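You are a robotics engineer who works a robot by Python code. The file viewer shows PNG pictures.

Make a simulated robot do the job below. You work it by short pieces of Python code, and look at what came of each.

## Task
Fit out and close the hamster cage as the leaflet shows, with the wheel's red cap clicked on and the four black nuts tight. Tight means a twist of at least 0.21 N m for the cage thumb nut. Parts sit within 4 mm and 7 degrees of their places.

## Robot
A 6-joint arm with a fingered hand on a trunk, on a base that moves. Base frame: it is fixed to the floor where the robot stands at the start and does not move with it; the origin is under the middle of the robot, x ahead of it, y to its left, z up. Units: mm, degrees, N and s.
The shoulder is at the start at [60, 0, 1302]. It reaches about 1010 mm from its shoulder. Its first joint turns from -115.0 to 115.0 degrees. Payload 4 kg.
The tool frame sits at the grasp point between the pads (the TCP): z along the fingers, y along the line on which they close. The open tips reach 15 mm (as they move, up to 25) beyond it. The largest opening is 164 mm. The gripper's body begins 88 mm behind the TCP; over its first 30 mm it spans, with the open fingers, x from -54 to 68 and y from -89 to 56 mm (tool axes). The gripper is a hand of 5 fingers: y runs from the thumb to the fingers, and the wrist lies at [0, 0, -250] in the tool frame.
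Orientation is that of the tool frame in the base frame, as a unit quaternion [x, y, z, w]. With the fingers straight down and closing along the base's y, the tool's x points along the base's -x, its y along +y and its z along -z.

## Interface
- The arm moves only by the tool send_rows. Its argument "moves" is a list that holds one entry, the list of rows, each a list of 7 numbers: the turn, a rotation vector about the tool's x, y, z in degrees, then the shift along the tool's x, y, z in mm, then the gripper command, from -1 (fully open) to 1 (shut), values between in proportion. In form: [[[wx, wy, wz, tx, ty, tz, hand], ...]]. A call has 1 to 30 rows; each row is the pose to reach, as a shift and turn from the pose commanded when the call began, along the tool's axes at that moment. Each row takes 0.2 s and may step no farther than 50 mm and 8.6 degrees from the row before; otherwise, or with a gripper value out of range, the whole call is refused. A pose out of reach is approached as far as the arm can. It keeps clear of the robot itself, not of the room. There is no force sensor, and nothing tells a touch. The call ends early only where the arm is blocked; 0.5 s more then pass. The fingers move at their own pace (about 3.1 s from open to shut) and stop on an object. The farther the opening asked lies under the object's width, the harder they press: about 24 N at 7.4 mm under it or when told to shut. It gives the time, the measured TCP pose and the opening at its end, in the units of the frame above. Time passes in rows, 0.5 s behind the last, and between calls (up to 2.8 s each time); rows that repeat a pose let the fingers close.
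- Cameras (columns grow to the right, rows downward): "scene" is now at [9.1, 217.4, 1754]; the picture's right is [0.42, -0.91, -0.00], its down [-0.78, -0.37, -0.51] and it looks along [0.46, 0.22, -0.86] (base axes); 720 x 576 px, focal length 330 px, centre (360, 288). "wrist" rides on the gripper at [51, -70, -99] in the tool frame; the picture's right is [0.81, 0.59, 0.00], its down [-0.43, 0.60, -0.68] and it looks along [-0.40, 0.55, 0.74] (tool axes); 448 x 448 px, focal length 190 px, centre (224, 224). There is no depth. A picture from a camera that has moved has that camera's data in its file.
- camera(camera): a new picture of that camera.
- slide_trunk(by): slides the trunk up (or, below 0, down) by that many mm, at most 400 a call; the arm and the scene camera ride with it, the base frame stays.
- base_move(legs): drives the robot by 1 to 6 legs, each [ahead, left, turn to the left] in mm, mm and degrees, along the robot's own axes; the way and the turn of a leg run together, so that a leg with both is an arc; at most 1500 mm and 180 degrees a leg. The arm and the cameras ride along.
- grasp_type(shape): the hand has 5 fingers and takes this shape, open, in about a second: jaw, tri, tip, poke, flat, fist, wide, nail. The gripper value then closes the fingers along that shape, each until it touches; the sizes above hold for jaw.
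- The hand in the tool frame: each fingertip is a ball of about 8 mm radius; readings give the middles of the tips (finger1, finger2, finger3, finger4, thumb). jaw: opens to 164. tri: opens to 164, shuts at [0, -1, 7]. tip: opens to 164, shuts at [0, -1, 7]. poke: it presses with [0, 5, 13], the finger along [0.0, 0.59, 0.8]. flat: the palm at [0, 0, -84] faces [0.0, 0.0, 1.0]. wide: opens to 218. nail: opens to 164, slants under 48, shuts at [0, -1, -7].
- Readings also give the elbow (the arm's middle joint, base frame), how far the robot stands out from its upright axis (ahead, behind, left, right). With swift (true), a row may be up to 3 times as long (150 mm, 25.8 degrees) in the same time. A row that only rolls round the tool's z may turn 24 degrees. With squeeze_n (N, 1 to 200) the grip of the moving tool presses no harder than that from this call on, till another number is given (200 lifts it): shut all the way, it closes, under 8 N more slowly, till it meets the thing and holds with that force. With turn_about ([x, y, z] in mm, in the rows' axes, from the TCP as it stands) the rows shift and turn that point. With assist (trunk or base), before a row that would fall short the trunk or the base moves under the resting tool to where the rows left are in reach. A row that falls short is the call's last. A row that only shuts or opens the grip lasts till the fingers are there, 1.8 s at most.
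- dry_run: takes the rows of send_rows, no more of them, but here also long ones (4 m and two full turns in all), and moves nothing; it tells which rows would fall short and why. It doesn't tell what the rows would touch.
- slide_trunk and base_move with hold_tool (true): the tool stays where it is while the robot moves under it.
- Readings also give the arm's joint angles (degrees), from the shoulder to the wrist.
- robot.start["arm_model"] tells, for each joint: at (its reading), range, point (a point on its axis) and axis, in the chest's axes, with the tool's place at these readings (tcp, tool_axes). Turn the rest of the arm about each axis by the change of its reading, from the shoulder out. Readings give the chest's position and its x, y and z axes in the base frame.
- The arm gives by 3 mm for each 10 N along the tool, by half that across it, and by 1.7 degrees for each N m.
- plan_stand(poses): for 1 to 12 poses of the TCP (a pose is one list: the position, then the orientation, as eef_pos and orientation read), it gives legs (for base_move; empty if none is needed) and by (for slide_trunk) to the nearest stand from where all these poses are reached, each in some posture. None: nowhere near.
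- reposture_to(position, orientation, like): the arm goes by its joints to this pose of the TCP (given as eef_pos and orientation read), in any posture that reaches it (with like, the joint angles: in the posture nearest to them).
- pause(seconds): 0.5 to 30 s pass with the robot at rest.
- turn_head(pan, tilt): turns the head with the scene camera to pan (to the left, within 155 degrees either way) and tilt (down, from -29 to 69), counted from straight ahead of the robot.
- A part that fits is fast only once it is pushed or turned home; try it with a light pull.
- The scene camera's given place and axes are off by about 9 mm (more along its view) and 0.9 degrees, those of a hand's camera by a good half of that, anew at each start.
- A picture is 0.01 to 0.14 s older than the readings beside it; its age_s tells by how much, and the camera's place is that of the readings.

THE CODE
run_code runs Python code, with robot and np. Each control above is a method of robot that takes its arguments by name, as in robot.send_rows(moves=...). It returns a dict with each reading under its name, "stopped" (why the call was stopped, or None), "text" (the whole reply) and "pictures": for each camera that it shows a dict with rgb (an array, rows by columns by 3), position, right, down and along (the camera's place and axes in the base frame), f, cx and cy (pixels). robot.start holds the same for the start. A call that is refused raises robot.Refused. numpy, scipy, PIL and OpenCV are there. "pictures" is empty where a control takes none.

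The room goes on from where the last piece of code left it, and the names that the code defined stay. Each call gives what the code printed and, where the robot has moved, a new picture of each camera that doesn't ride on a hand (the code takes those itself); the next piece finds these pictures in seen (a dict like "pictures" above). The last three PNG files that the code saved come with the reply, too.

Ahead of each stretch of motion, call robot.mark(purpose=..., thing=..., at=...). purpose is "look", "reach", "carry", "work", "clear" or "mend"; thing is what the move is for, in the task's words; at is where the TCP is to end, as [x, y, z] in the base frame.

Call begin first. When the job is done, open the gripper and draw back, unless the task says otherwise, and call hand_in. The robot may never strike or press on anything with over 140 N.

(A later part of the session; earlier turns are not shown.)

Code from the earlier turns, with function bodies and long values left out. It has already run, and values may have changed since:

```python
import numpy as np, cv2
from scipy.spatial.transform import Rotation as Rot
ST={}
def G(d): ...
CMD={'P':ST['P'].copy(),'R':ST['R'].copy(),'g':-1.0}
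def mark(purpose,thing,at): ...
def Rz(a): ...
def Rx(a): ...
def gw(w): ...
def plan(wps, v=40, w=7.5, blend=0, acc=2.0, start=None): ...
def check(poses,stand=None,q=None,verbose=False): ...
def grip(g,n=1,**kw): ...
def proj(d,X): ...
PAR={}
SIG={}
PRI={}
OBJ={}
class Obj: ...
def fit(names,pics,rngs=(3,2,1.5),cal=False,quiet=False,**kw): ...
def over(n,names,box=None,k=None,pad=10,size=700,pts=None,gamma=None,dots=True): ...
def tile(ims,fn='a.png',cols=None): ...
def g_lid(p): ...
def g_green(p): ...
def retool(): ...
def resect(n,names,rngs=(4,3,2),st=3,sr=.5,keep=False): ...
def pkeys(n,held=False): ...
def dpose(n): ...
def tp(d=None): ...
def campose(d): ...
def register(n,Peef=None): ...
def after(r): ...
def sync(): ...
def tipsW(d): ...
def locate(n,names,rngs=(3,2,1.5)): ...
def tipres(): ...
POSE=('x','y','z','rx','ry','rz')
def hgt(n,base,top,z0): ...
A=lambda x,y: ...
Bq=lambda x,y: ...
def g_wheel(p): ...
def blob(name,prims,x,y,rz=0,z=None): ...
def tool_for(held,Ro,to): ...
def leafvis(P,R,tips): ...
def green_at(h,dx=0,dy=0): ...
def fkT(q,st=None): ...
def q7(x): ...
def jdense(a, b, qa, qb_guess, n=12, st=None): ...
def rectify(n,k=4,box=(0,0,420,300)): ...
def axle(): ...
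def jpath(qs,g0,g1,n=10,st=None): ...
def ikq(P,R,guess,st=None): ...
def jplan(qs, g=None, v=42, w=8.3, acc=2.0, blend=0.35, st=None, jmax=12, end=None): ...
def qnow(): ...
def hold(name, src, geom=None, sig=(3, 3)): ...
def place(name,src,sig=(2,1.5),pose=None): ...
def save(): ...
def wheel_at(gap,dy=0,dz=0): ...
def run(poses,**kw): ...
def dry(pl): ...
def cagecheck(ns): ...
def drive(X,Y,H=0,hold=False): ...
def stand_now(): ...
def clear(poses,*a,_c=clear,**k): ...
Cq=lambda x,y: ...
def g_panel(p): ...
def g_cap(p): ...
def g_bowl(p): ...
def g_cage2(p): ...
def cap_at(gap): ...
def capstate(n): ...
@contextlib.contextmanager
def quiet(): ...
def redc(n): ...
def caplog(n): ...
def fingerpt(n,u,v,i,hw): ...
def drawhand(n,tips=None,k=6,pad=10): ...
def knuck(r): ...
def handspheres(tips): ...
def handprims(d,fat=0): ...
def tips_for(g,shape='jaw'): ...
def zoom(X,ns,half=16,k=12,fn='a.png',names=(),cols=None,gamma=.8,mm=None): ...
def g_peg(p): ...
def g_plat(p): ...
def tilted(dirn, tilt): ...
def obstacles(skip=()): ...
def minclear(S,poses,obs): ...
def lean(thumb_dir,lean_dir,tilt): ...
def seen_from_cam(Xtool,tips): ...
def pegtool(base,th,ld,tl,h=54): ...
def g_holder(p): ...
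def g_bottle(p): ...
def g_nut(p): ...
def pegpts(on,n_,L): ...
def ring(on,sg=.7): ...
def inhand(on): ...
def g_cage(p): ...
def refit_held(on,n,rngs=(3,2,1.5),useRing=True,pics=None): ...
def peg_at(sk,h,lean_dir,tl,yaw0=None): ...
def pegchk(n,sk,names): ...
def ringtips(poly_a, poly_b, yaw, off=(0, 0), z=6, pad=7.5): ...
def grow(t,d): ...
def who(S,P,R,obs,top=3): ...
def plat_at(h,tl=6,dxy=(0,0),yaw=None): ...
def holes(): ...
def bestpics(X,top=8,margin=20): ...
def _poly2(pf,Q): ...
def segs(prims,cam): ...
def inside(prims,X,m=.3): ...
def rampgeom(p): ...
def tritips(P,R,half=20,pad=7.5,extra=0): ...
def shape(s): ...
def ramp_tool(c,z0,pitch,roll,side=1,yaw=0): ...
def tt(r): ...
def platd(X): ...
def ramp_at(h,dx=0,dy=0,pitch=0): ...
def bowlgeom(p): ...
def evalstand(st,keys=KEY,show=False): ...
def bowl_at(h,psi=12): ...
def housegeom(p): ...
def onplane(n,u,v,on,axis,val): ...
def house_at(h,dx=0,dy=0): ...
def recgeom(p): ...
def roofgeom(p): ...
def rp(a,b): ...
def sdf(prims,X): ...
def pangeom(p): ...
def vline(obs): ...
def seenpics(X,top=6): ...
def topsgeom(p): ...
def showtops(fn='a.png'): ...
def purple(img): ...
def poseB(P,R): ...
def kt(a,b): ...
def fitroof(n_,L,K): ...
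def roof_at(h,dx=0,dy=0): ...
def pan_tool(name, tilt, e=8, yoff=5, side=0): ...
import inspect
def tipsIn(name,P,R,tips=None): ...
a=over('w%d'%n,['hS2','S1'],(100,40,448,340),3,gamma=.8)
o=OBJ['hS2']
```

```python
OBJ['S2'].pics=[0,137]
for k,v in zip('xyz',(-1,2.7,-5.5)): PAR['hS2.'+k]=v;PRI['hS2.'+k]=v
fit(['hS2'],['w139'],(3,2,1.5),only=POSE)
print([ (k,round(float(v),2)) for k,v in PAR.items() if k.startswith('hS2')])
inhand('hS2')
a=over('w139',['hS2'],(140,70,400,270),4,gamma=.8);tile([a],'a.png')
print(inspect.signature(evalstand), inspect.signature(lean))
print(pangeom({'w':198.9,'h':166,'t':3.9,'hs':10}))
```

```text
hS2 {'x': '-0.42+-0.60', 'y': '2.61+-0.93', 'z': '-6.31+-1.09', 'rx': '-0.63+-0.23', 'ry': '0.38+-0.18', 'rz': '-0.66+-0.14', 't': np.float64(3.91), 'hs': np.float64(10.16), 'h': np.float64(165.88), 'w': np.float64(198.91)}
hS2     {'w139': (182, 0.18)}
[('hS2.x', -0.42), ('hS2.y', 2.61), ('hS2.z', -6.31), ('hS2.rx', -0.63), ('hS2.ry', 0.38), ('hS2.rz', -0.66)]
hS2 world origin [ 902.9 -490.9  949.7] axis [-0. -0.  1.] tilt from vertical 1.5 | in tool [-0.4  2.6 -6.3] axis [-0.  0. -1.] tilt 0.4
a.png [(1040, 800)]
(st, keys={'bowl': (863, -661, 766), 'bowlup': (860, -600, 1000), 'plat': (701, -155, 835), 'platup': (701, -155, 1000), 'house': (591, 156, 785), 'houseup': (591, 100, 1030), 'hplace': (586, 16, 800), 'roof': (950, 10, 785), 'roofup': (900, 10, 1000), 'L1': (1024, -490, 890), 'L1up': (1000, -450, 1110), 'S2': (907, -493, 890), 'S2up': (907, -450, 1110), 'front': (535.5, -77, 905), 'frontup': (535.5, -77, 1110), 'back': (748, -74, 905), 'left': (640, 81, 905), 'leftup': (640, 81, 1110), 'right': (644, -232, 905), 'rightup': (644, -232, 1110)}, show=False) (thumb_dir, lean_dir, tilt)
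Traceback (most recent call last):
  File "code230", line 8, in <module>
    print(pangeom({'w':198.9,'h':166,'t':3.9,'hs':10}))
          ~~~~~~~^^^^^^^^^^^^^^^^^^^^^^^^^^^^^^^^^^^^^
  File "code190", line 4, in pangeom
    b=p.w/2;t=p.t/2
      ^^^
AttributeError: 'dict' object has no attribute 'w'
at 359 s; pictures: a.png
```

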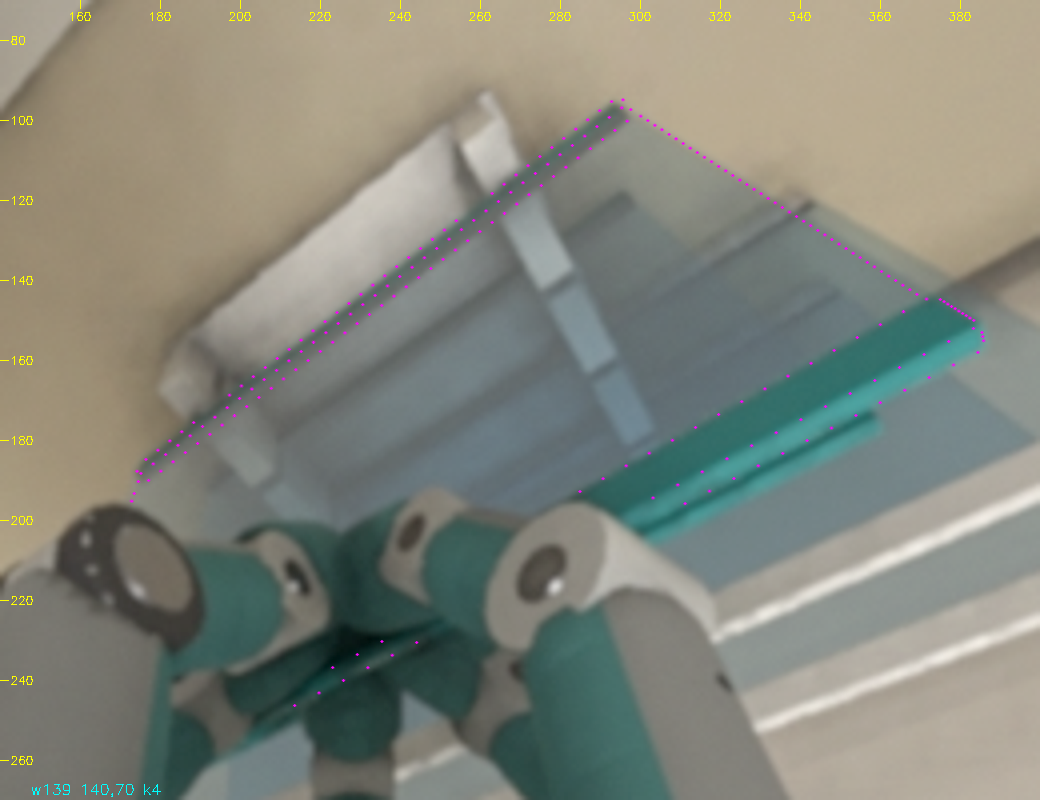

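```python
SIDE={'left':((0,156.6),90),'right':((0,-156.6),90),'front':((-106.4,0),0),'back':((106.4,0),0)}
def pan_at(h,side,zc,roll=0,off=0,lat=0):
    # pose of the held panel: its +y lower corner at height zc; rolled so that this corner is lower; off = shift away from that post; lat= along the normal
    Rc,tc=OBJ['cage'].pose();(cx_,cy_),yaw=SIDE[side];yw=np.degrees(np.arctan2(Rc[1,0],Rc[0,0]))
    R0=Rz(yw+yaw);c=tc+Rc@np.array([cx_,cy_,0]);c[2]=zc
    w=PAR[OBJ[h].keys['w']];hh=PAR[OBJ[h].keys['h']]
    corner=c+R0@np.array([lat,w/2-off,0]);R=R0@Rx(-roll)
    return R,corner-R@np.array([0,w/2,-hh])
Ro,to=pan_at('hS2','left',956,0);Ph,Rh=tool_for('hS2',Ro,to);print(Ph,Rh,to)
print(OBJ['cage'].pose())
P0=CMD['P'].copy();R0_=CMD['R']
wps=[(P0+[0,0,30],None,None,.6),(P0+[-4,40,110],None,None),([880,-330,1130],None,None),([800,-120,1140],Rz(30)@R0_,None),([680,55,1140],Rz(85)@R0_,None),(Ph+[0,0,14],Rh,None,.7),(Ph,Rh,None,.4)]
pl=plan(wps,v=38,w=7,blend=1.2);check(pl)
clear(pl,'hS2',ST['tips'],('S2',))
```

```text
[ 639.3   78.6 1115.6] [[-1. -0.  0.]
 [-0.  1.  0.]
 [-0.  0. -1.]] [ 639.7   81.2 1121.9]
(array([[ 1., -0.,  0.],
       [ 0.,  1.,  0.],
       [ 0.,  0.,  1.]]), array([641.9, -75.3, 761.5]))
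27 rows; max err 0.0 qmin [-50.8  16.6  88.8  -0.2  42.7 -39.8] qmax [ 18.1  47.2 106.4   1.6  56.7  -4.1] max step 3.984050829857683 end [-50.8  19.4 106.4  -0.2  54.  -38.6]
clear: rack/held 2.0@0, tops/held 9.7@26
at 359 s; pictures: none, as the robot has not moved
```

```python
dry(pl)
mark('carry','short wall panel',Ph-[0,0,194])
n=run(pl)
print(ST['tips'])
print(OBJ['tops'].pics,OBJ['cage'].pics)
a=over('w%d'%n,['hS2','tops'],(0,0,448,448),2.4,gamma=.8);tile([a],'a.png')
```

```text
dry: ['every row is in reach']
pic 140 t 366.8 stopped None P [ 642.2   82.2 1113.7] err [ 2.9  3.5 -1.8] rot err [-0.3  0.5  0.3] w 21.3 q [-50.7  20.    0.  105.4  -0.1  54.7 -39.1] chest [ 263.1 -314.6 1248.7]
[[  9.3  -4.8   1.3]
 [  5.7  10.    1.5]
 [ -6.   10.3   1.6]
 [ -8.7  -4.    2.4]
 [  0.4 -10.1   2.9]]
[0, 999] None
a.png [(1075, 1075)]
at 367 s; pictures: scene, a.png
```

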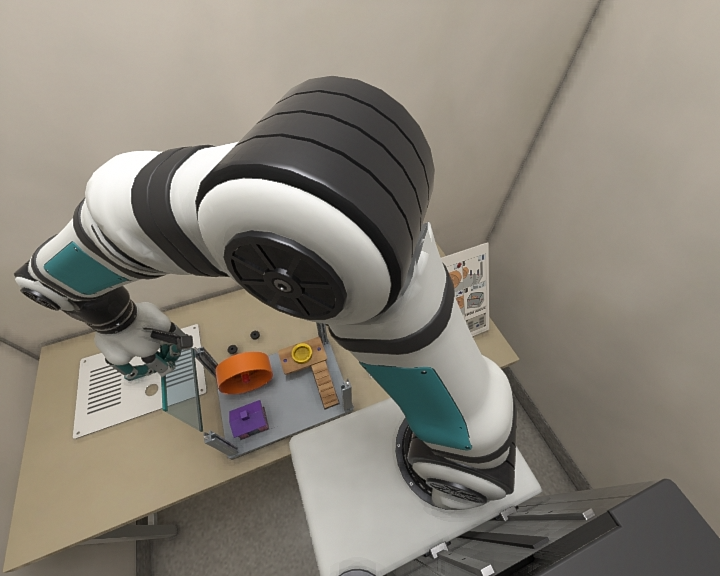

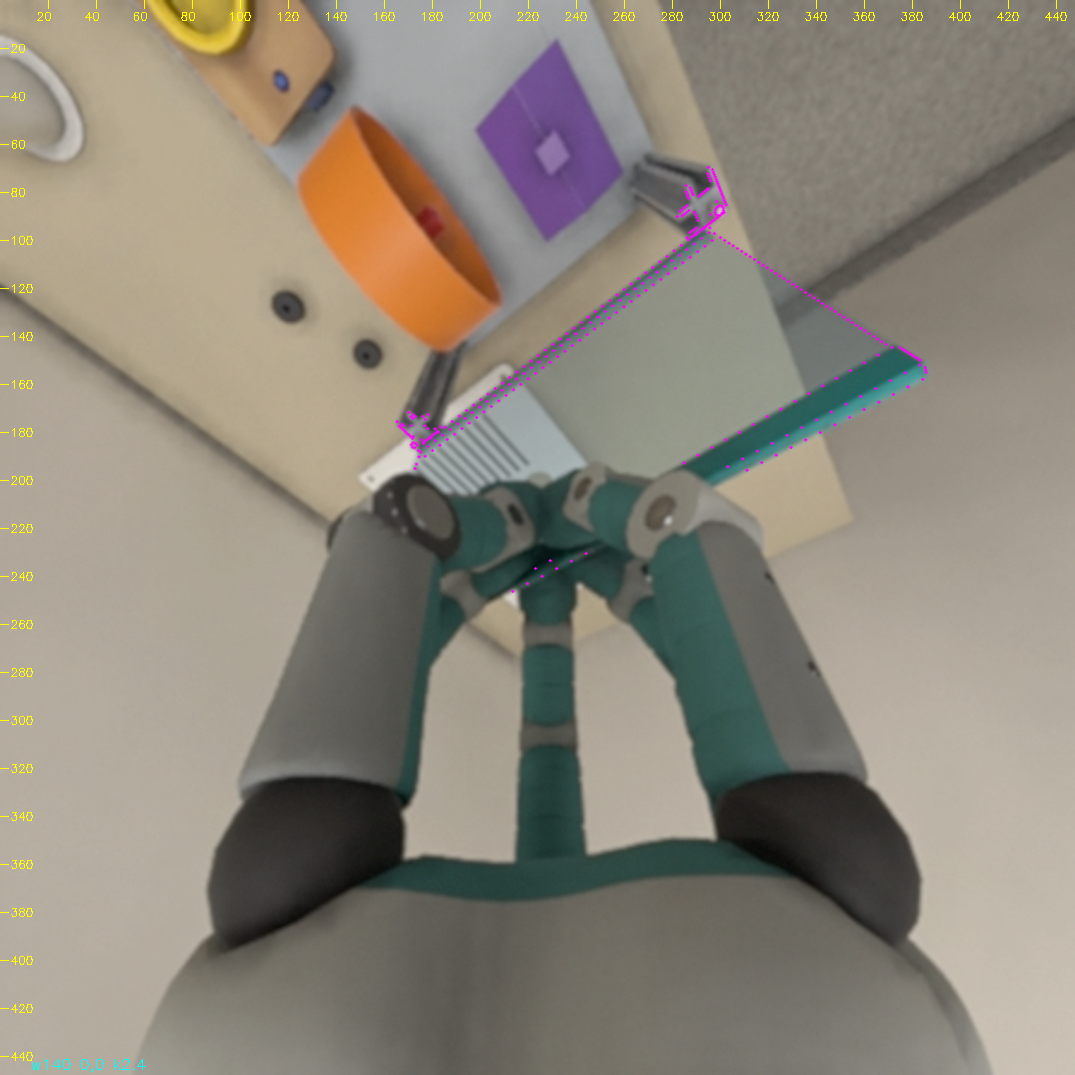

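```python
def pan_rel(h,side,n,show=True):
    # lower and upper corners of the held panel in the slot frame (normal, along, z)
    Rc,tc=OBJ['cage'].pose();(cx_,cy_),yaw=SIDE[side];yw=np.degrees(np.arctan2(Rc[1,0],Rc[0,0]))
    R0=Rz(yw+yaw);c=tc+Rc@np.array([cx_,cy_,0]);c[2]=0
    w=PAR[OBJ[h].keys['w']];hh=PAR[OBJ[h].keys['h']]
    P,R=tp('w%d'%n);Rl,tl=OBJ[h].pose()
    L=np.array([[0,w/2,-hh],[0,-w/2,-hh],[0,w/2,0],[0,-w/2,0]])
    X=((L@Rl.T+tl)@R.T+P-c)@R0
    if show: print('corners (normal, along, z): low+',X[0],'low-',X[1],'top+',X[2],'top-',X[3])
    return X
print(OBJ['hS2'].pose())
pan_rel('hS2','left',140)
locate(140,['tops','cage','wheelP','roofP'])
fit(['hS2'],['w140'],(3,2,1.5),only=POSE)
pan_rel('hS2','left',140)
def postzoom(n,h,side,half=20,k=14,names=None,extra=()):
    Rc,tc=OBJ['cage'].pose();(cx_,cy_),yaw=SIDE[side];R0=Rz(yaw);L=99.4 if yaw else 149.6
    ims=[]
    for nm in (names if names is not None else ([h,'tops'],[])):
      for s in (1,-1):
        X=tc+Rc@(np.array([cx_,cy_,0])+R0@np.array([0,s*L,0]));X[2]=935
        u=proj('w%d'%n,X);ims.append(over('w%d'%n,nm,(u[0]-half,u[1]-half,u[0]+half,u[1]+half),k,gamma=.8,dots=bool(nm)))
    tile(ims,'a.png',2)
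postzoom(140,'hS2','left')
```

```text
(array([[-0., -1.,  0.],
       [ 1., -0.,  0.],
       [-0.,  0.,  1.]]), array([ 642.6,   84.8, 1120. ]))
corners (normal, along, z): low+ [ 81.8 540.9 159.6] low- [ 87.  739.7 161.7] top+ [ 82.  542.7  -6.3] top- [ 87.2 741.5  -4.1]
w140 dp [ 0.6 -0.5  0.   0.   0.   0. ] sd [0.2 0.2 0.2] {'tops': (55, 0.3), 'cage': (134, 0.3), 'wheelP': (130, 0.26), 'roofP': (135, 0.15)} tool [ 642.8   81.6 1113.7]
hS2 {'x': '0.25+-0.52', 'y': '3.20+-0.79', 'z': '-5.67+-0.91', 'rx': '-0.35+-0.20', 'ry': '-0.23+-0.17', 'rz': '-0.23+-0.13', 't': np.float64(3.91), 'hs': np.float64(10.16), 'h': np.float64(165.88), 'w': np.float64(198.91)}
hS2     {'w140': (184, 0.15)}
corners (normal, along, z): low+ [ 81.3 542.  161.3] low- [ 85.  740.9 161.4] top+ [ 82.4 542.1  -4.6] top- [ 86.1 740.9  -4.5]
a.png [(560, 560), (560, 560), (560, 560), (560, 560)]
at 367 s; pictures: a.png
```

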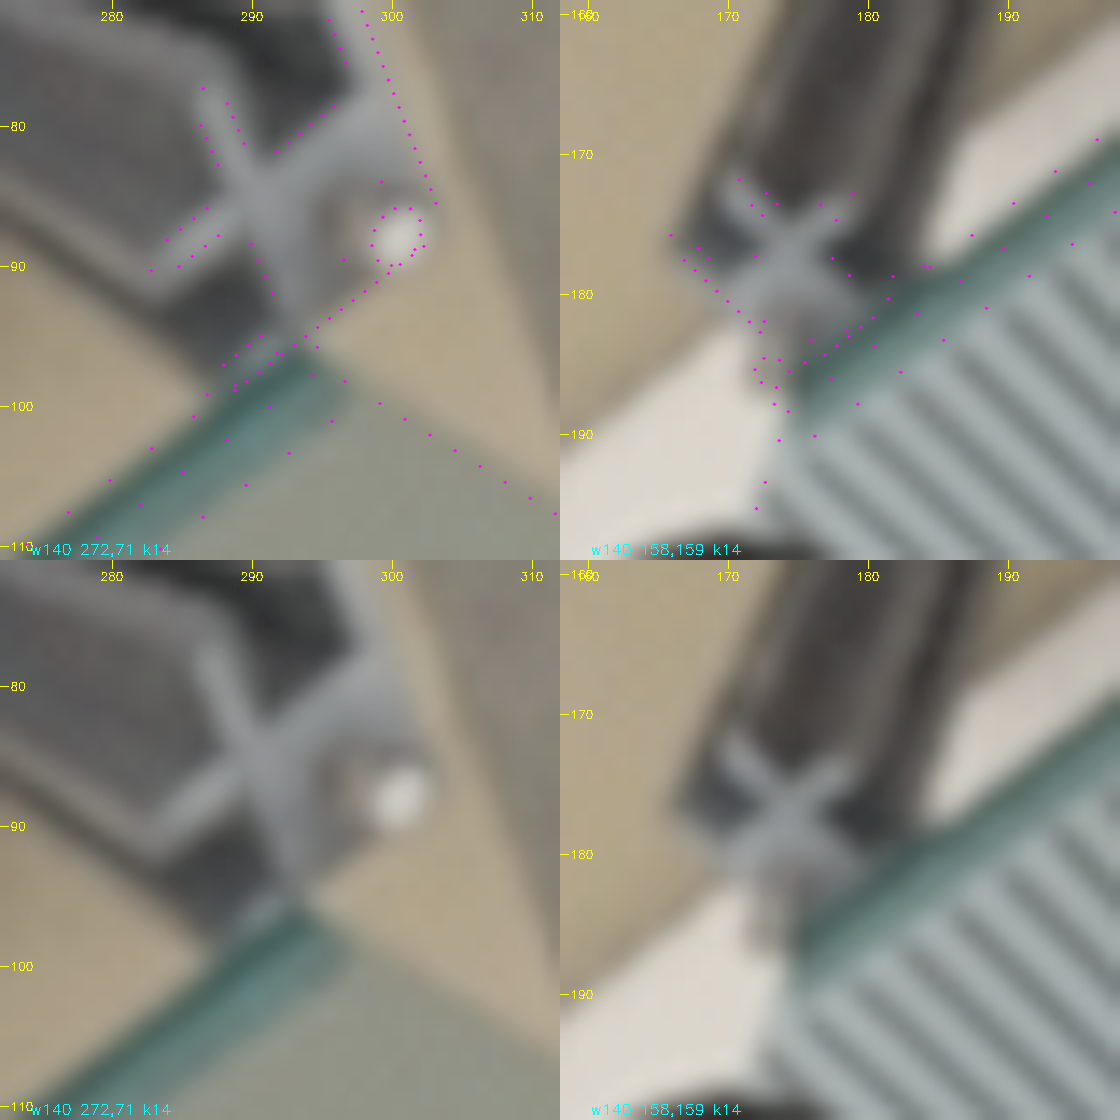

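```python
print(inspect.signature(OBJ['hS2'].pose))
def slotframe(side):
    Rc,tc=OBJ['cage'].pose();(cx_,cy_),yaw=SIDE[side];yw=np.degrees(np.arctan2(Rc[1,0],Rc[0,0]))
    R0=Rz(yw+yaw);c=tc+Rc@np.array([cx_,cy_,0]);c[2]=0;return R0,c
def pan_rel(h,side,n,show=True):
    R0,c=slotframe(side)
    w=PAR[OBJ[h].keys['w']];hh=PAR[OBJ[h].keys['h']]
    Rl,tl=OBJ[h].pose(G('w%d'%n))
    L=np.array([[0,w/2,-hh],[0,-w/2,-hh],[0,w/2,0],[0,-w/2,0]])
    X=((L@Rl.T+tl)-c)@R0
    if show: print('corners (normal, along, z): low+',X[0],'low-',X[1],'top+',X[2],'top-',X[3])
    return X
pan_rel('hS2','left',140)
print(OBJ['hS2'].pose(),tp('w140'),CMD['P'])
```

```text
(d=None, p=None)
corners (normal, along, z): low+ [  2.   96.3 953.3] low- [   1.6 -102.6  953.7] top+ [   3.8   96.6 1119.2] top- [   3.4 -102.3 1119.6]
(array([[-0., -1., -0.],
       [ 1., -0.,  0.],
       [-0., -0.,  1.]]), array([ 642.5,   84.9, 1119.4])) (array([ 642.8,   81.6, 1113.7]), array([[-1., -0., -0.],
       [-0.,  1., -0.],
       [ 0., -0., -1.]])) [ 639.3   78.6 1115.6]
at 367 s; pictures: none, as the robot has not moved
```

```python
def devs(n):
    Pa,Ra=tp('w%d'%n);return Pa-CMD['P'],Rot.from_matrix(Ra@CMD['R'].T).as_rotvec()
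def aimp(h,Ro,to,dv,k=1.,kr=1.):
    P,R=tool_for(h,Ro,to);return P-k*dv[0],Rot.from_rotvec(-kr*dv[1]).as_matrix()@R
dv=devs(140);print(dv[0],np.degrees(dv[1]))
w1=aimp('hS2',*pan_at('hS2','left',944,2.5,2),dv,.9,.9);w2=aimp('hS2',*pan_at('hS2','left',926.5,2.5,2),dv,.9,.9)
print(CMD['P'],w1[0],w2[0])
pl=plan([w1+(None,),w2+(None,)],v=7,w=1.5,blend=.5);print(len(pl));dry(pl)
n=run(pl)
locate(n,['tops','cage','wheelP','roofP'])
fit(['hS2'],['w%d'%n],(3,2,1.5),only=POSE)
pan_rel('hS2','left',n)
postzoom(n,'hS2','left')
```

```text
[ 3.5  3.  -1.8] [-0.3  0.5  0.3]
[ 639.3   78.6 1115.6] [ 631.8   75.3 1110. ] [ 631.8   75.3 1092.5]
7
dry: ['every row is in reach']
pic 141 t 370.9 stopped None P [ 634.    78.1 1091.5] err [ 2.2  2.8 -1. ] rot err [-0.4  0.8  0.1] w 21.3 q [-51.8  19.6   0.  109.5  -1.9  49.4 -36.9] chest [ 263.  -314.6 1248.7]
w141 dp [ 0.7 -1.3  0.8 -0.  -0.   0. ] sd [0.2 0.2 0.2] {'tops': (53, 0.3), 'cage': (133, 0.25), 'wheelP': (140, 0.27), 'roofP': (142, 0.16)} tool [ 634.7   76.8 1092.3]
hS2 {'x': '0.54+-0.54', 'y': '4.20+-0.84', 'z': '-4.32+-0.96', 'rx': '-0.22+-0.21', 'ry': '0.30+-0.18', 'rz': '-0.36+-0.14', 't': np.float64(3.91), 'hs': np.float64(10.16), 'h': np.float64(165.88), 'w': np.float64(198.91)}
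hS2     {'w141': (179, 0.16)}
corners (normal, along, z): low+ [ -0.9 100.4 927.9] low- [ -0.9 -98.5 933.7] top+ [  -0.2  105.2 1093.7] top- [  -0.1  -93.7 1099.5]
a.png [(560, 560), (560, 560), (560, 560), (560, 560)]
at 371 s; pictures: scene, a.png
```

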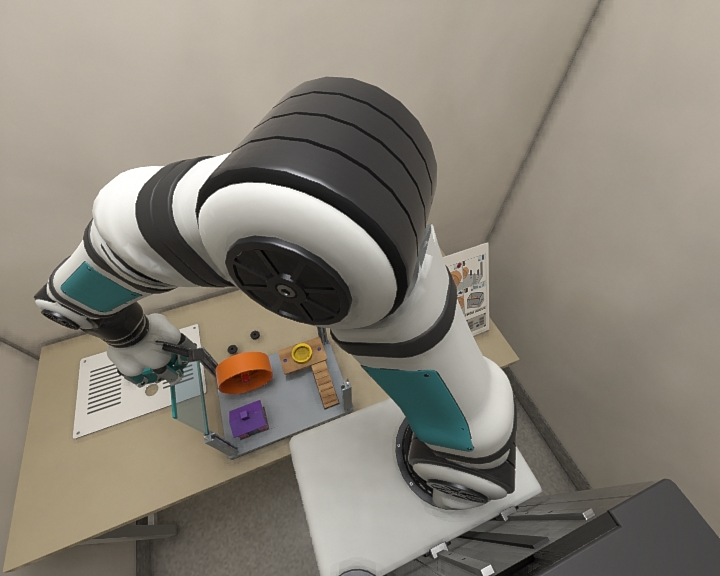

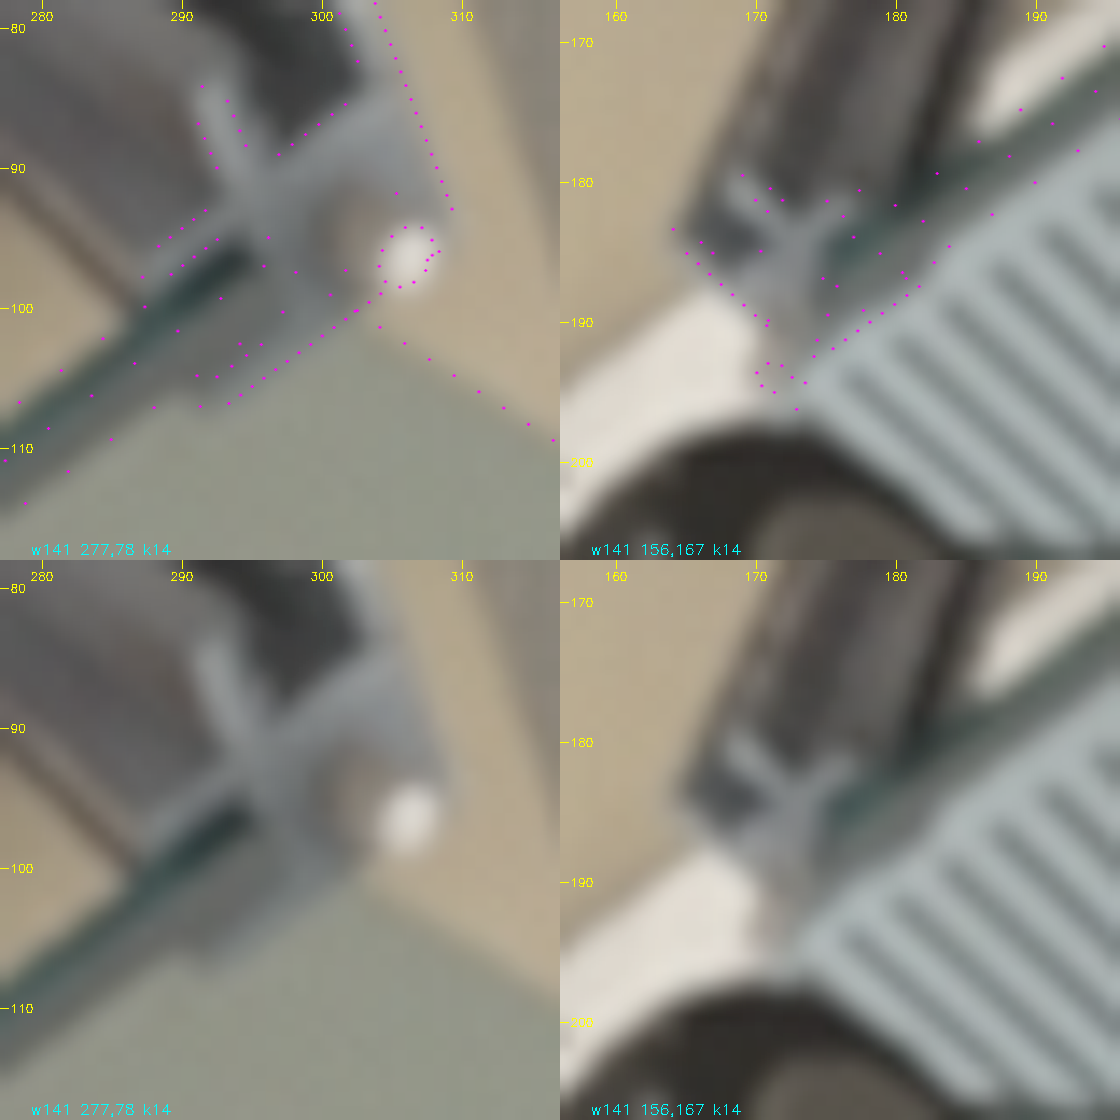

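```python
PRI['hS2.y']=2.85;SIG['hS2.y']=.3;PAR['hS2.y']=2.85
print({k:(PRI[k],SIG[k]) for k in ['S2.w','S2.h','S2.t','S2.hs']})
sv=dict(PAR)
fit(['hS2'],['w140','w141'],(2,1.5,1))
pan_rel('hS2','left',140);pan_rel('hS2','left',141)
fit(['hS2'],['w139','w140','w141'],(2,1.5,1))
pan_rel('hS2','left',140);pan_rel('hS2','left',141)
ims=[over('w%d'%k,[],(280,84,310,114),16,gamma=.8,dots=False) for k in (139,140,141)]+[over('w%d'%k,[],(365,135,395,165),16,gamma=.8,dots=False) for k in (139,140,141)]
tile(ims,'a.png',3)
```

```text
{'S2.w': (198.0, 3), 'S2.h': (168, 3), 'S2.t': (4.0, 1), 'S2.hs': (10.0, 3)}
hS2 {'x': '-0.70+-0.89', 'y': '2.85+-0.29', 'z': '-5.81+-0.37', 'rx': '-0.50+-0.23', 'ry': '0.42+-0.14', 'rz': '-0.51+-0.10', 't': '3.61+-0.10', 'hs': '10.21+-0.15', 'h': '165.91+-1.90', 'w': '199.86+-1.67'}
hS2     {'w140': (185, 0.15), 'w141': (174, 0.16)}
corners (normal, along, z): low+ [  1.6  97.7 954.6] low- [   2.1 -102.2  952.7] top+ [   2.9   96.1 1120.5] top- [   3.5 -103.7 1118.6]
corners (normal, along, z): low+ [ -1.7 100.  929.6] low- [ -1.2 -99.8 934.9] top+ [  -1.8  104.5 1095.4] top- [  -1.2  -95.3 1100.8]
hS2 {'x': '-0.48+-0.83', 'y': '2.87+-0.29', 'z': '-5.82+-0.36', 'rx': '-0.53+-0.22', 'ry': '0.42+-0.13', 'rz': '-0.55+-0.09', 't': '3.71+-0.09', 'hs': '10.19+-0.13', 'h': '165.89+-1.79', 'w': '199.38+-1.59'}
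hS2     {'w139': (173, 0.19), 'w140': (184, 0.14), 'w141': (172, 0.19)}
corners (normal, along, z): low+ [  1.6  97.7 954.6] low- [   2.3 -101.7  952.7] top+ [   2.9   96.1 1120.5] top- [   3.6 -103.3 1118.6]
corners (normal, along, z): low+ [ -1.7 100.  929.6] low- [ -1.  -99.3 934.9] top+ [  -1.8  104.5 1095.4] top- [  -1.1  -94.9 1100.8]
a.png [(480, 480), (480, 480), (480, 480), (480, 480), (480, 480), (480, 480)]
at 371 s; pictures: a.png
```

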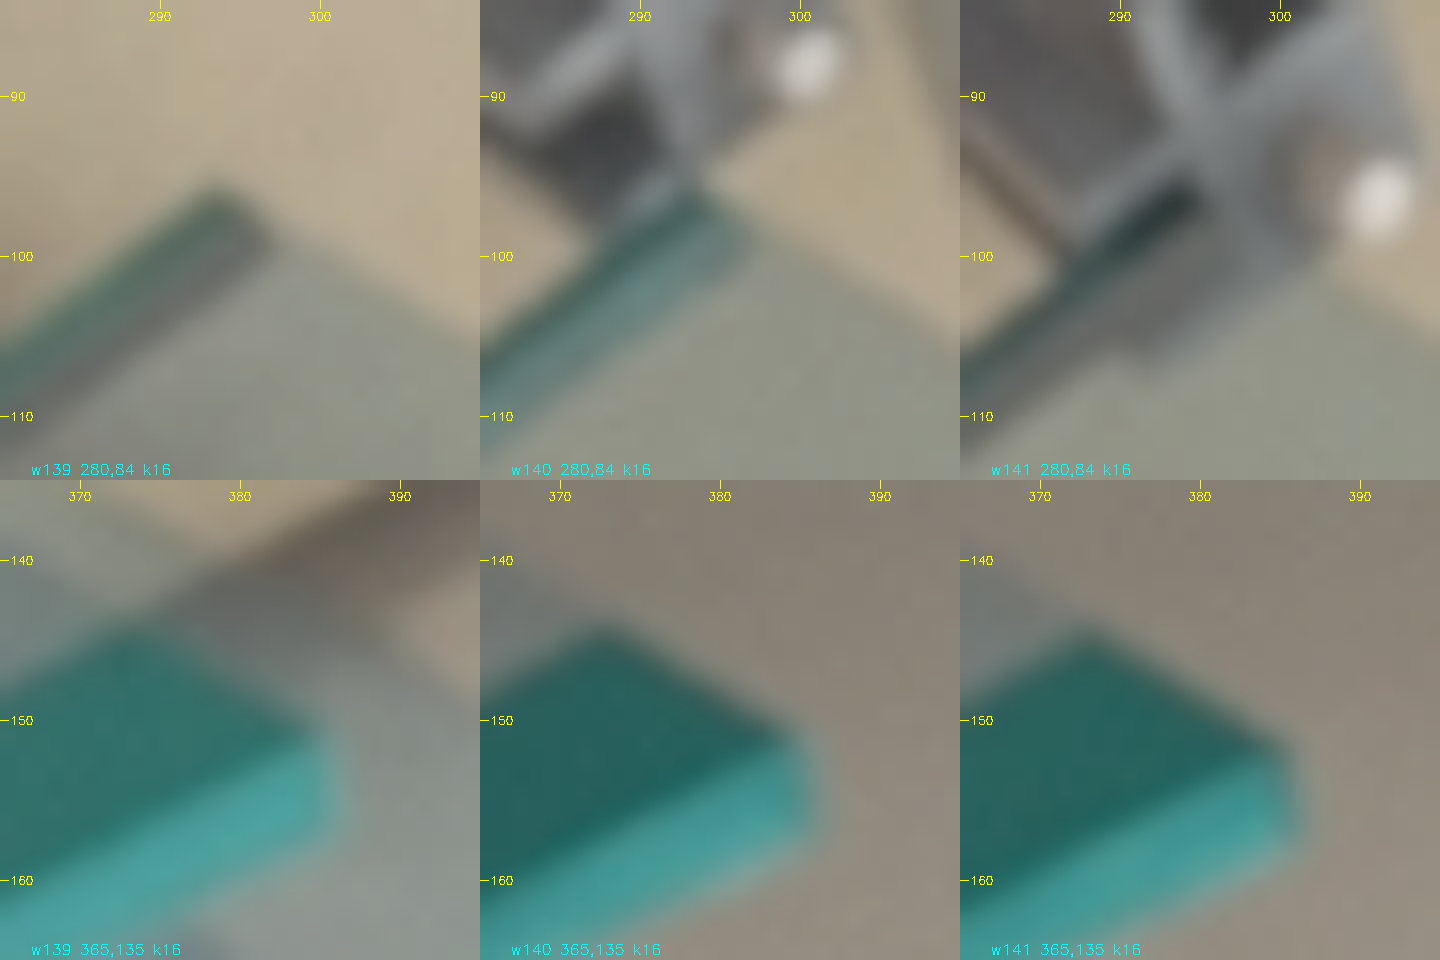

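```python
dv=devs(141);print(dv[0],np.degrees(dv[1]))
w1=aimp('hS2',*pan_at('hS2','left',926,2.4,1.3),dv,1,1)
print(CMD['P'],w1[0],np.degrees(Rot.from_matrix(w1[1]@CMD['R'].T).as_rotvec()))
pl=plan([w1+(None,)],v=3,w=1.,acc=1);print(len(pl))
n=run(pl)
def pan_meas(h,side,n,objs=('tops','cage','wheelP','roofP'),z=True):
    locate(n,list(objs))
    fit([h],['w%d'%n],(3,2,1.5),only=POSE)
    X=pan_rel(h,side,n)
    if z: postzoom(n,h,side)
    return X
X=pan_meas('hS2','left',n)
```

```text
[ 2.9  1.5 -0.3] [-0.4  0.8  0.2]
[ 631.8   75.3 1092.5] [ 630.9   76.8 1090.3] [-0.  -0.9 -0.2]
2
pic 142 t 373.8 stopped None P [ 632.4   79.8 1090.8] err [1.5 3.  0.4] rot err [-0.5  0.5  0.3] w 21.3 q [-52.5  19.5   0.  110.   -3.   48.3 -35.4] chest [ 262.9 -314.6 1248.7]
w142 dp [ 0.6 -0.2 -0.3  0.1  0.1  0. ] sd [0.2 0.2 0.2] {'tops': (51, 0.31), 'cage': (120, 0.28), 'wheelP': (144, 0.3), 'roofP': (145, 0.17)} tool [ 633.    79.5 1090.5]
hS2 {'x': '-0.43+-0.23', 'y': '2.81+-0.29', 'z': '-5.77+-0.38', 'rx': '-0.32+-0.08', 'ry': '0.44+-0.11', 'rz': '-0.56+-0.12', 't': np.float64(3.71), 'hs': np.float64(10.19), 'h': np.float64(165.89), 'w': np.float64(199.38)}
hS2     {'w142': (181, 0.15)}
corners (normal, along, z): low+ [  0.4  98.6 926.1] low- [   1.  -100.5  935.1] top+ [   0.9  106.2 1091.8] top- [   1.5  -93.  1100.8]
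a.png [(560, 560), (560, 560), (560, 560), (560, 560)]
at 374 s; pictures: scene, a.png
```

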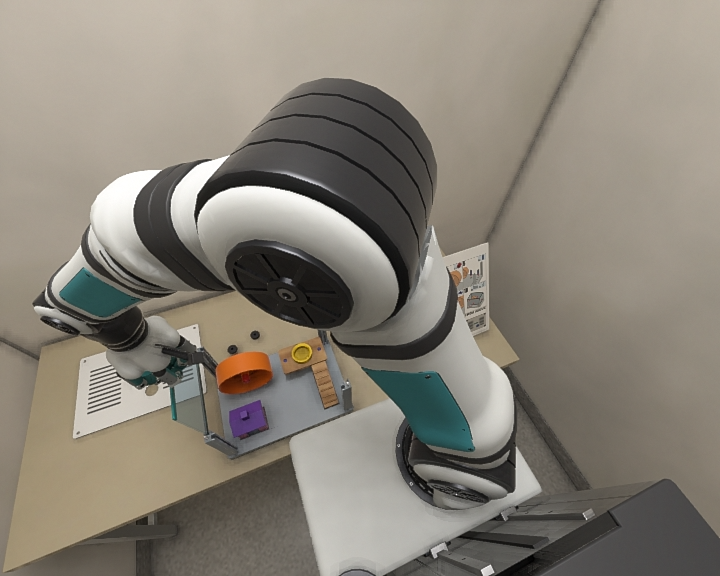

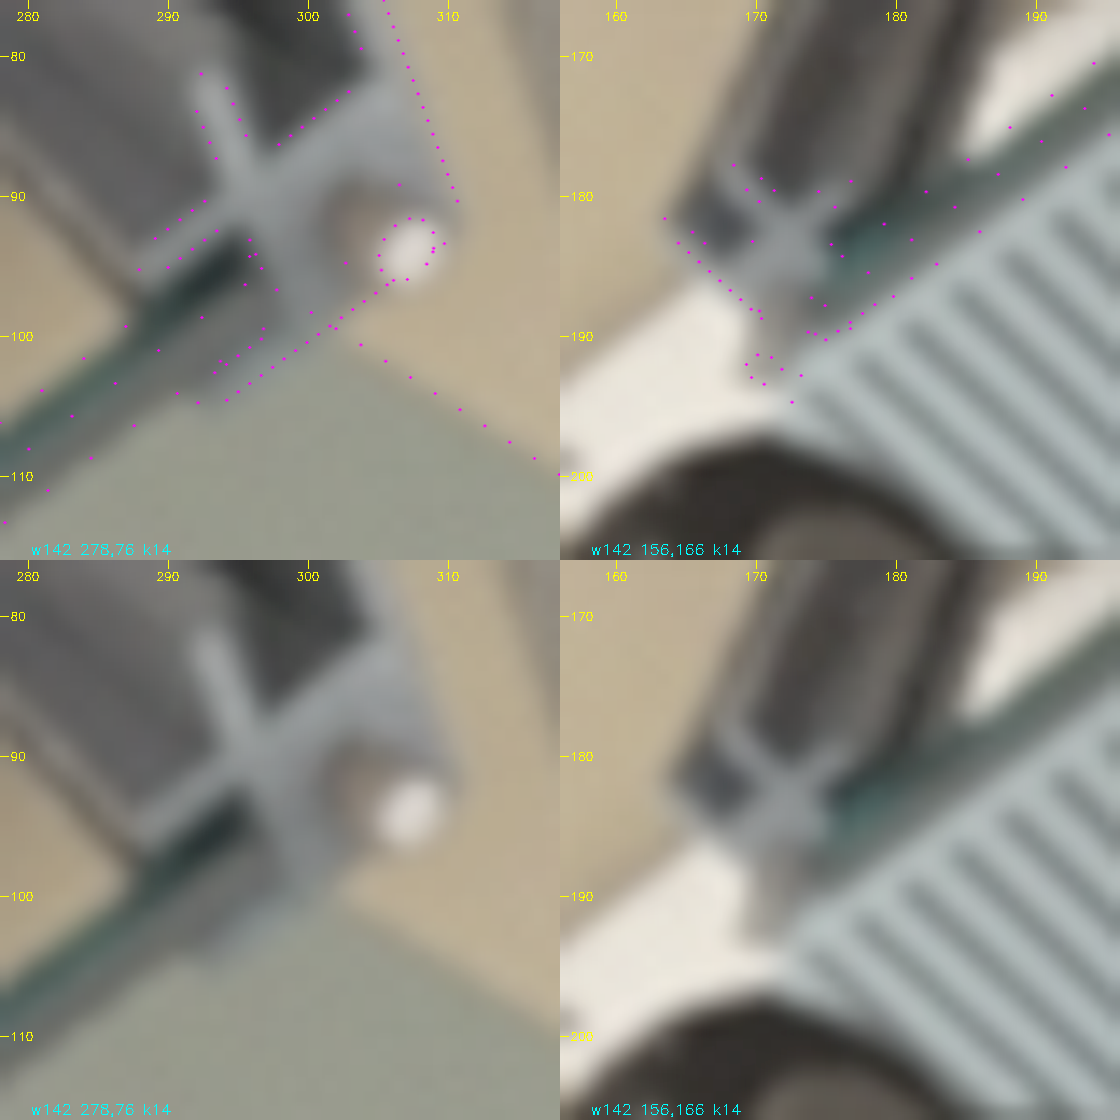

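```python
dv=devs(142);print(dv[0],np.degrees(dv[1]))
wa=aimp('hS2',*pan_at('hS2','left',924,2.2,-1.4),dv,1,1)
wb=aimp('hS2',*pan_at('hS2','left',921,0.3,-1.4),dv,1,1)
wc=aimp('hS2',*pan_at('hS2','left',908,0,-.8),dv,1,1)
print(CMD['P'],wa[0],wb[0],wc[0])
pl=plan([wa+(None,.5),wb+(None,.6),wc+(None,)],v=5,w=1.,acc=1,blend=.3);print(len(pl))
n=run(pl)
X=pan_meas('hS2','left',n)
```

```text
[2.1 2.7 0.2] [-0.4  0.6  0.3]
[ 630.9   76.8 1090.3] [ 629.6   75.6 1087.6] [ 635.    75.7 1081.5] [ 636.4   75.7 1067.9]
8
pic 143 t 378.0 stopped None P [ 638.8   80.  1067.6] err [ 2.4  4.3 -0.3] rot err [-0.2  0.3  0.1] w 21.3 q [-50.9  22.9   0.  108.8  -0.2  47.3 -38.5] chest [ 263.1 -314.6 1248.7]
w143 dp [ 1.1 -0.7 -0.1  0.   0.  -0. ] sd [0.1 0.2 0.2] {'tops': (47, 0.33), 'cage': (127, 0.28), 'wheelP': (147, 0.25), 'roofP': (157, 0.2)} tool [ 640.    79.3 1067.5]
hS2 {'x': '-0.56+-0.23', 'y': '2.90+-0.29', 'z': '-5.93+-0.39', 'rx': '-0.01+-0.08', 'ry': '0.52+-0.14', 'rz': '-1.09+-0.13', 't': np.float64(3.71), 'hs': np.float64(10.19), 'h': np.float64(165.89), 'w': np.float64(199.38)}
hS2     {'w143': (182, 0.15)}
corners (normal, along, z): low+ [  0.   98.6 907.4] low- [   1.3 -100.7  907.7] top+ [   0.3   98.9 1073.3] top- [   1.5 -100.5 1073.6]
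a.png [(560, 560), (560, 560), (560, 560), (560, 560)]
at 378 s; pictures: scene, a.png
```

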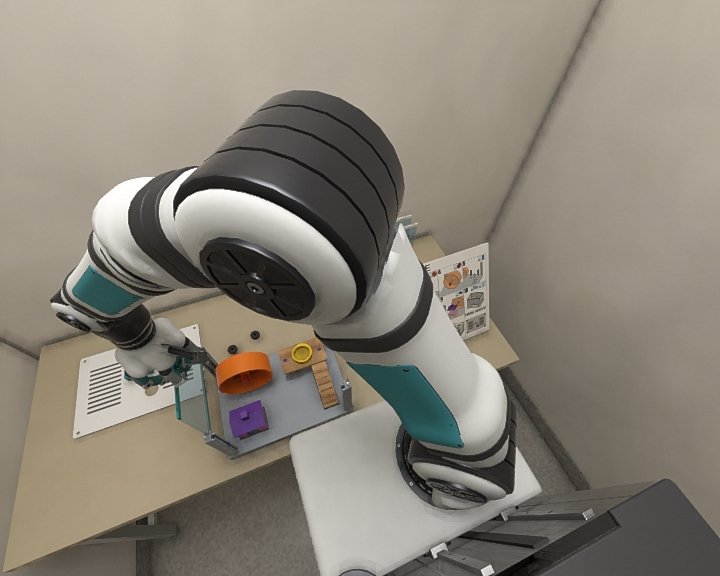

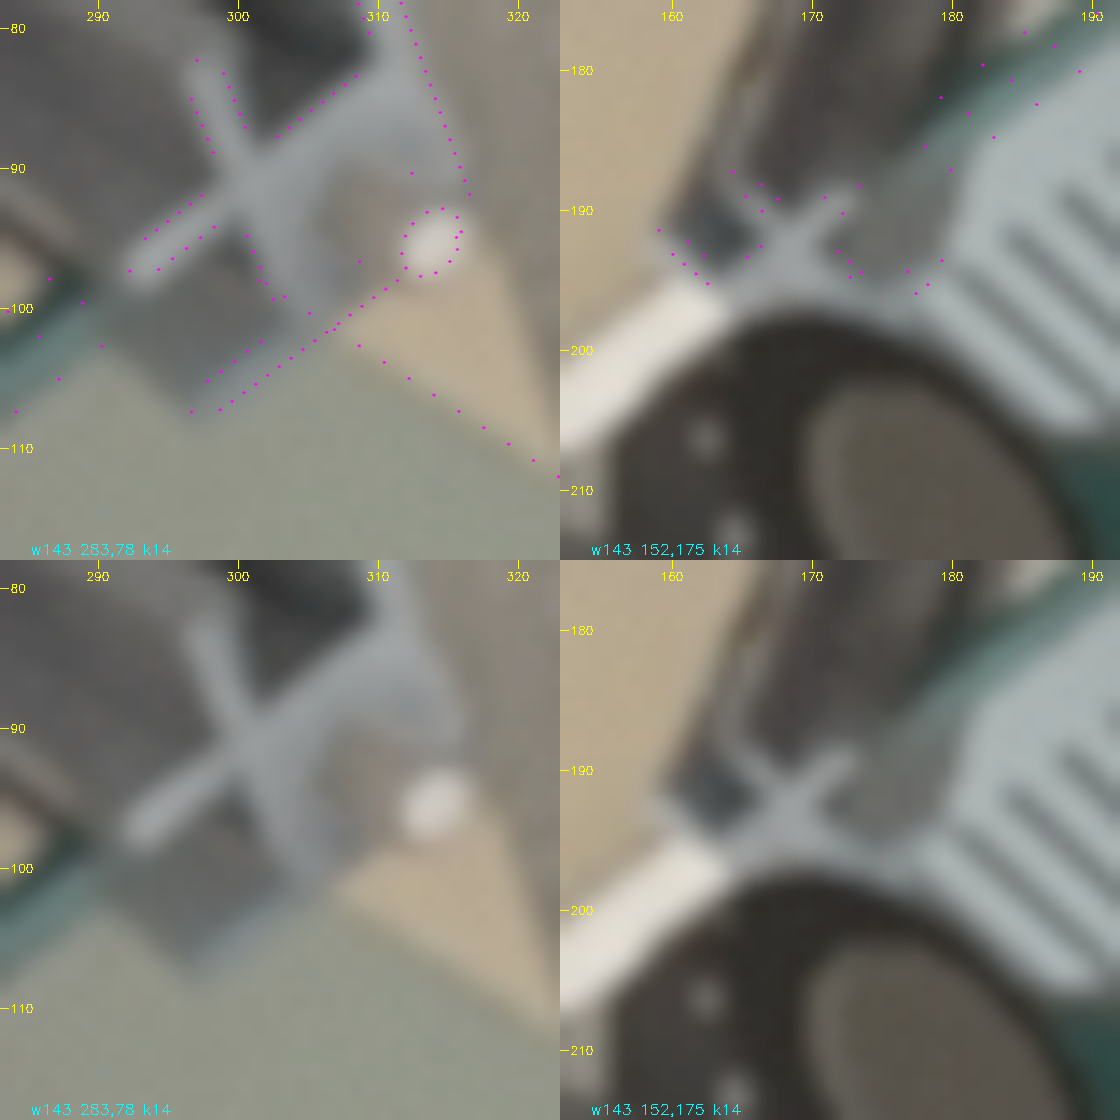

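```python
dv=devs(143);print(dv[0],np.degrees(dv[1]))
wa=aimp('hS2',*pan_at('hS2','left',775,0,.9),dv,.9,1)
wb=aimp('hS2',*pan_at('hS2','left',762,0,.9),dv,.9,1)
print(CMD['P'],wa[0],wb[0])
pl=plan([wa+(None,),wb+(None,.35)],v=18,w=1.,acc=2,blend=.5);print(len(pl));dry(pl)
clear(pl,None,ST['tips'],('S2',))
n=run(pl)
print(ST['tips'])
X=pan_meas('hS2','left',n,z=False)
a=over('w%d'%n,['hS2','tops'],(100,0,448,300),3,gamma=.8);tile([a],'a.png')
```

```text
[ 3.6  3.6 -0.5] [-0.2  0.4  0.1]
[ 636.4   75.7 1067.9] [636.8  75.2 935.4] [636.8  75.2 922.4]
12
dry: ['every row is in reach']
clear: all > 25
pic 144 t 383.8 stopped None P [638.5  78.1 923.1] err [1.7 2.9 0.7] rot err [-0.   0.1  0. ] w 20.8 q [-50.7  39.1   0.  109.2  -0.2  30.4 -38.1] chest [ 263.4 -314.2 1248.8]
[[  8.2  -3.8   1.5]
 [  5.7  10.    1.5]
 [ -6.   10.3   1.6]
 [ -9.1  -4.5   1.3]
 [  0.4 -10.1   2.9]]
w144 dp [ 0.9 -0.4 -0.4 -0.1 -0.2 -0. ] sd [0.  0.1 0.1] {'tops': (98, 0.24), 'cage': (128, 0.82), 'wheelP': (306, 0.36), 'roofP': (223, 0.42)} tool [639.4  77.7 922.6]
hS2 {'x': '-1.02+-3.00', 'y': '2.85+-0.29', 'z': '-7.14+-0.50', 'rx': '0.17+-0.10', 'ry': '0.15+-0.56', 'rz': '-0.82+-0.35', 't': np.float64(3.71), 'hs': np.float64(10.19), 'h': np.float64(165.89), 'w': np.float64(199.38)}
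hS2     {'w144': (97, 0.09)}
corners (normal, along, z): low+ [ -0.4  96.5 762.5] low- [  -1.8 -102.8  765.4] top+ [ -0.1  99.  928.3] top- [  -1.5 -100.3  931.3]
a.png [(1044, 900)]
at 384 s; pictures: scene, a.png
```

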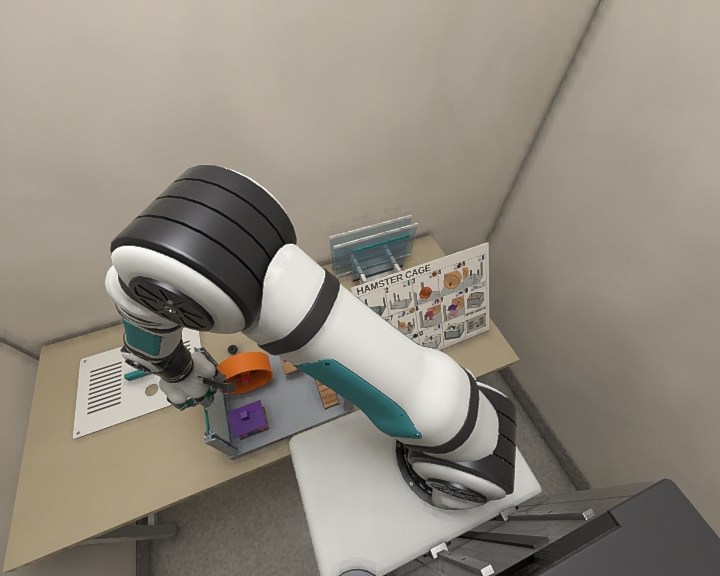

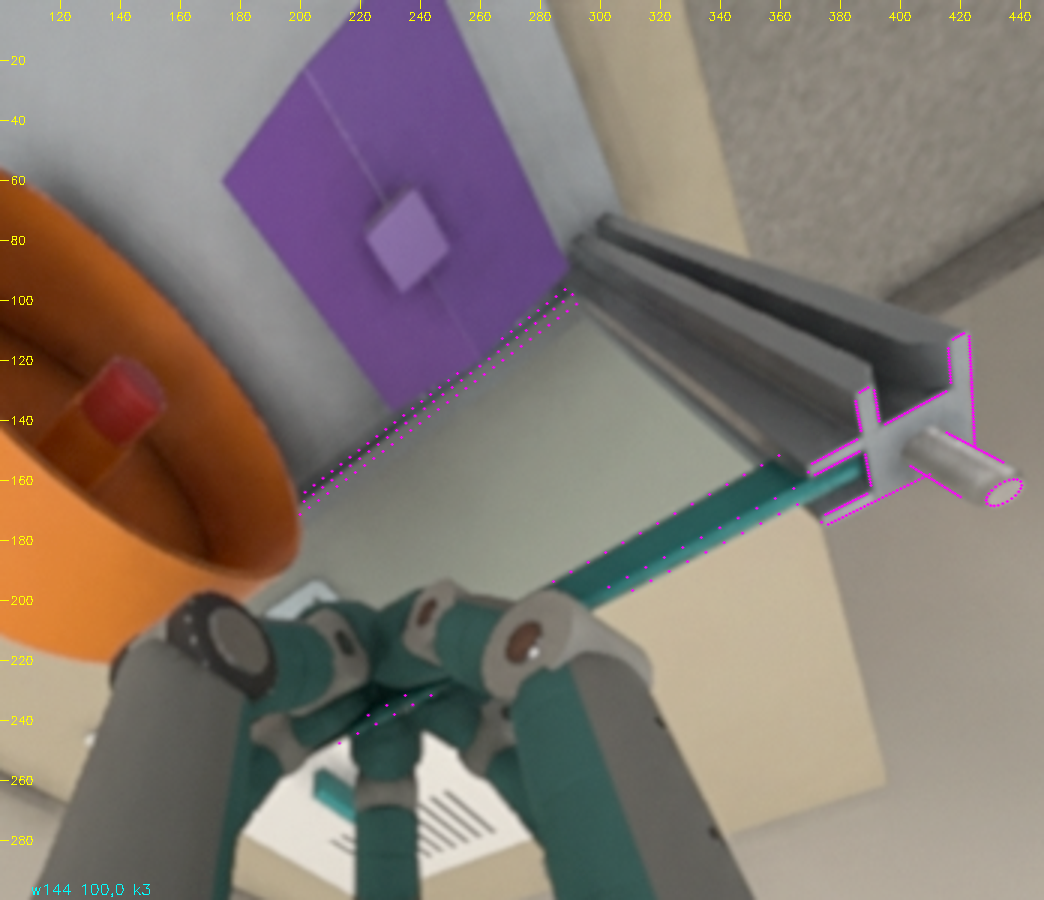

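```python
Ro,to=pan_at('hS2','left',763.3,0,0)
place('S2P','hS2',pose=(Ro,to)) if False else None
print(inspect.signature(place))
mark('clear','short wall panel',CMD['P']+[0,0,50])
n=grip(gw(42),1)
print(ST['tips'])
a=over('w%d'%n,['tops'],(100,0,448,300),3,gamma=.8);tile([a],'a.png')
```

```text
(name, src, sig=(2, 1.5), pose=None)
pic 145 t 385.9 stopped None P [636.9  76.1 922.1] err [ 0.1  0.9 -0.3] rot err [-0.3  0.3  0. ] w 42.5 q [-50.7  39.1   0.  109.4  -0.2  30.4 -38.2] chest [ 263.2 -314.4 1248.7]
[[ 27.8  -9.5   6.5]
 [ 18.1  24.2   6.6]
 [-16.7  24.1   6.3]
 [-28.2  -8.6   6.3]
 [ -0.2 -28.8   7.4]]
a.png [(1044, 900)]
at 386 s; pictures: scene, a.png
```

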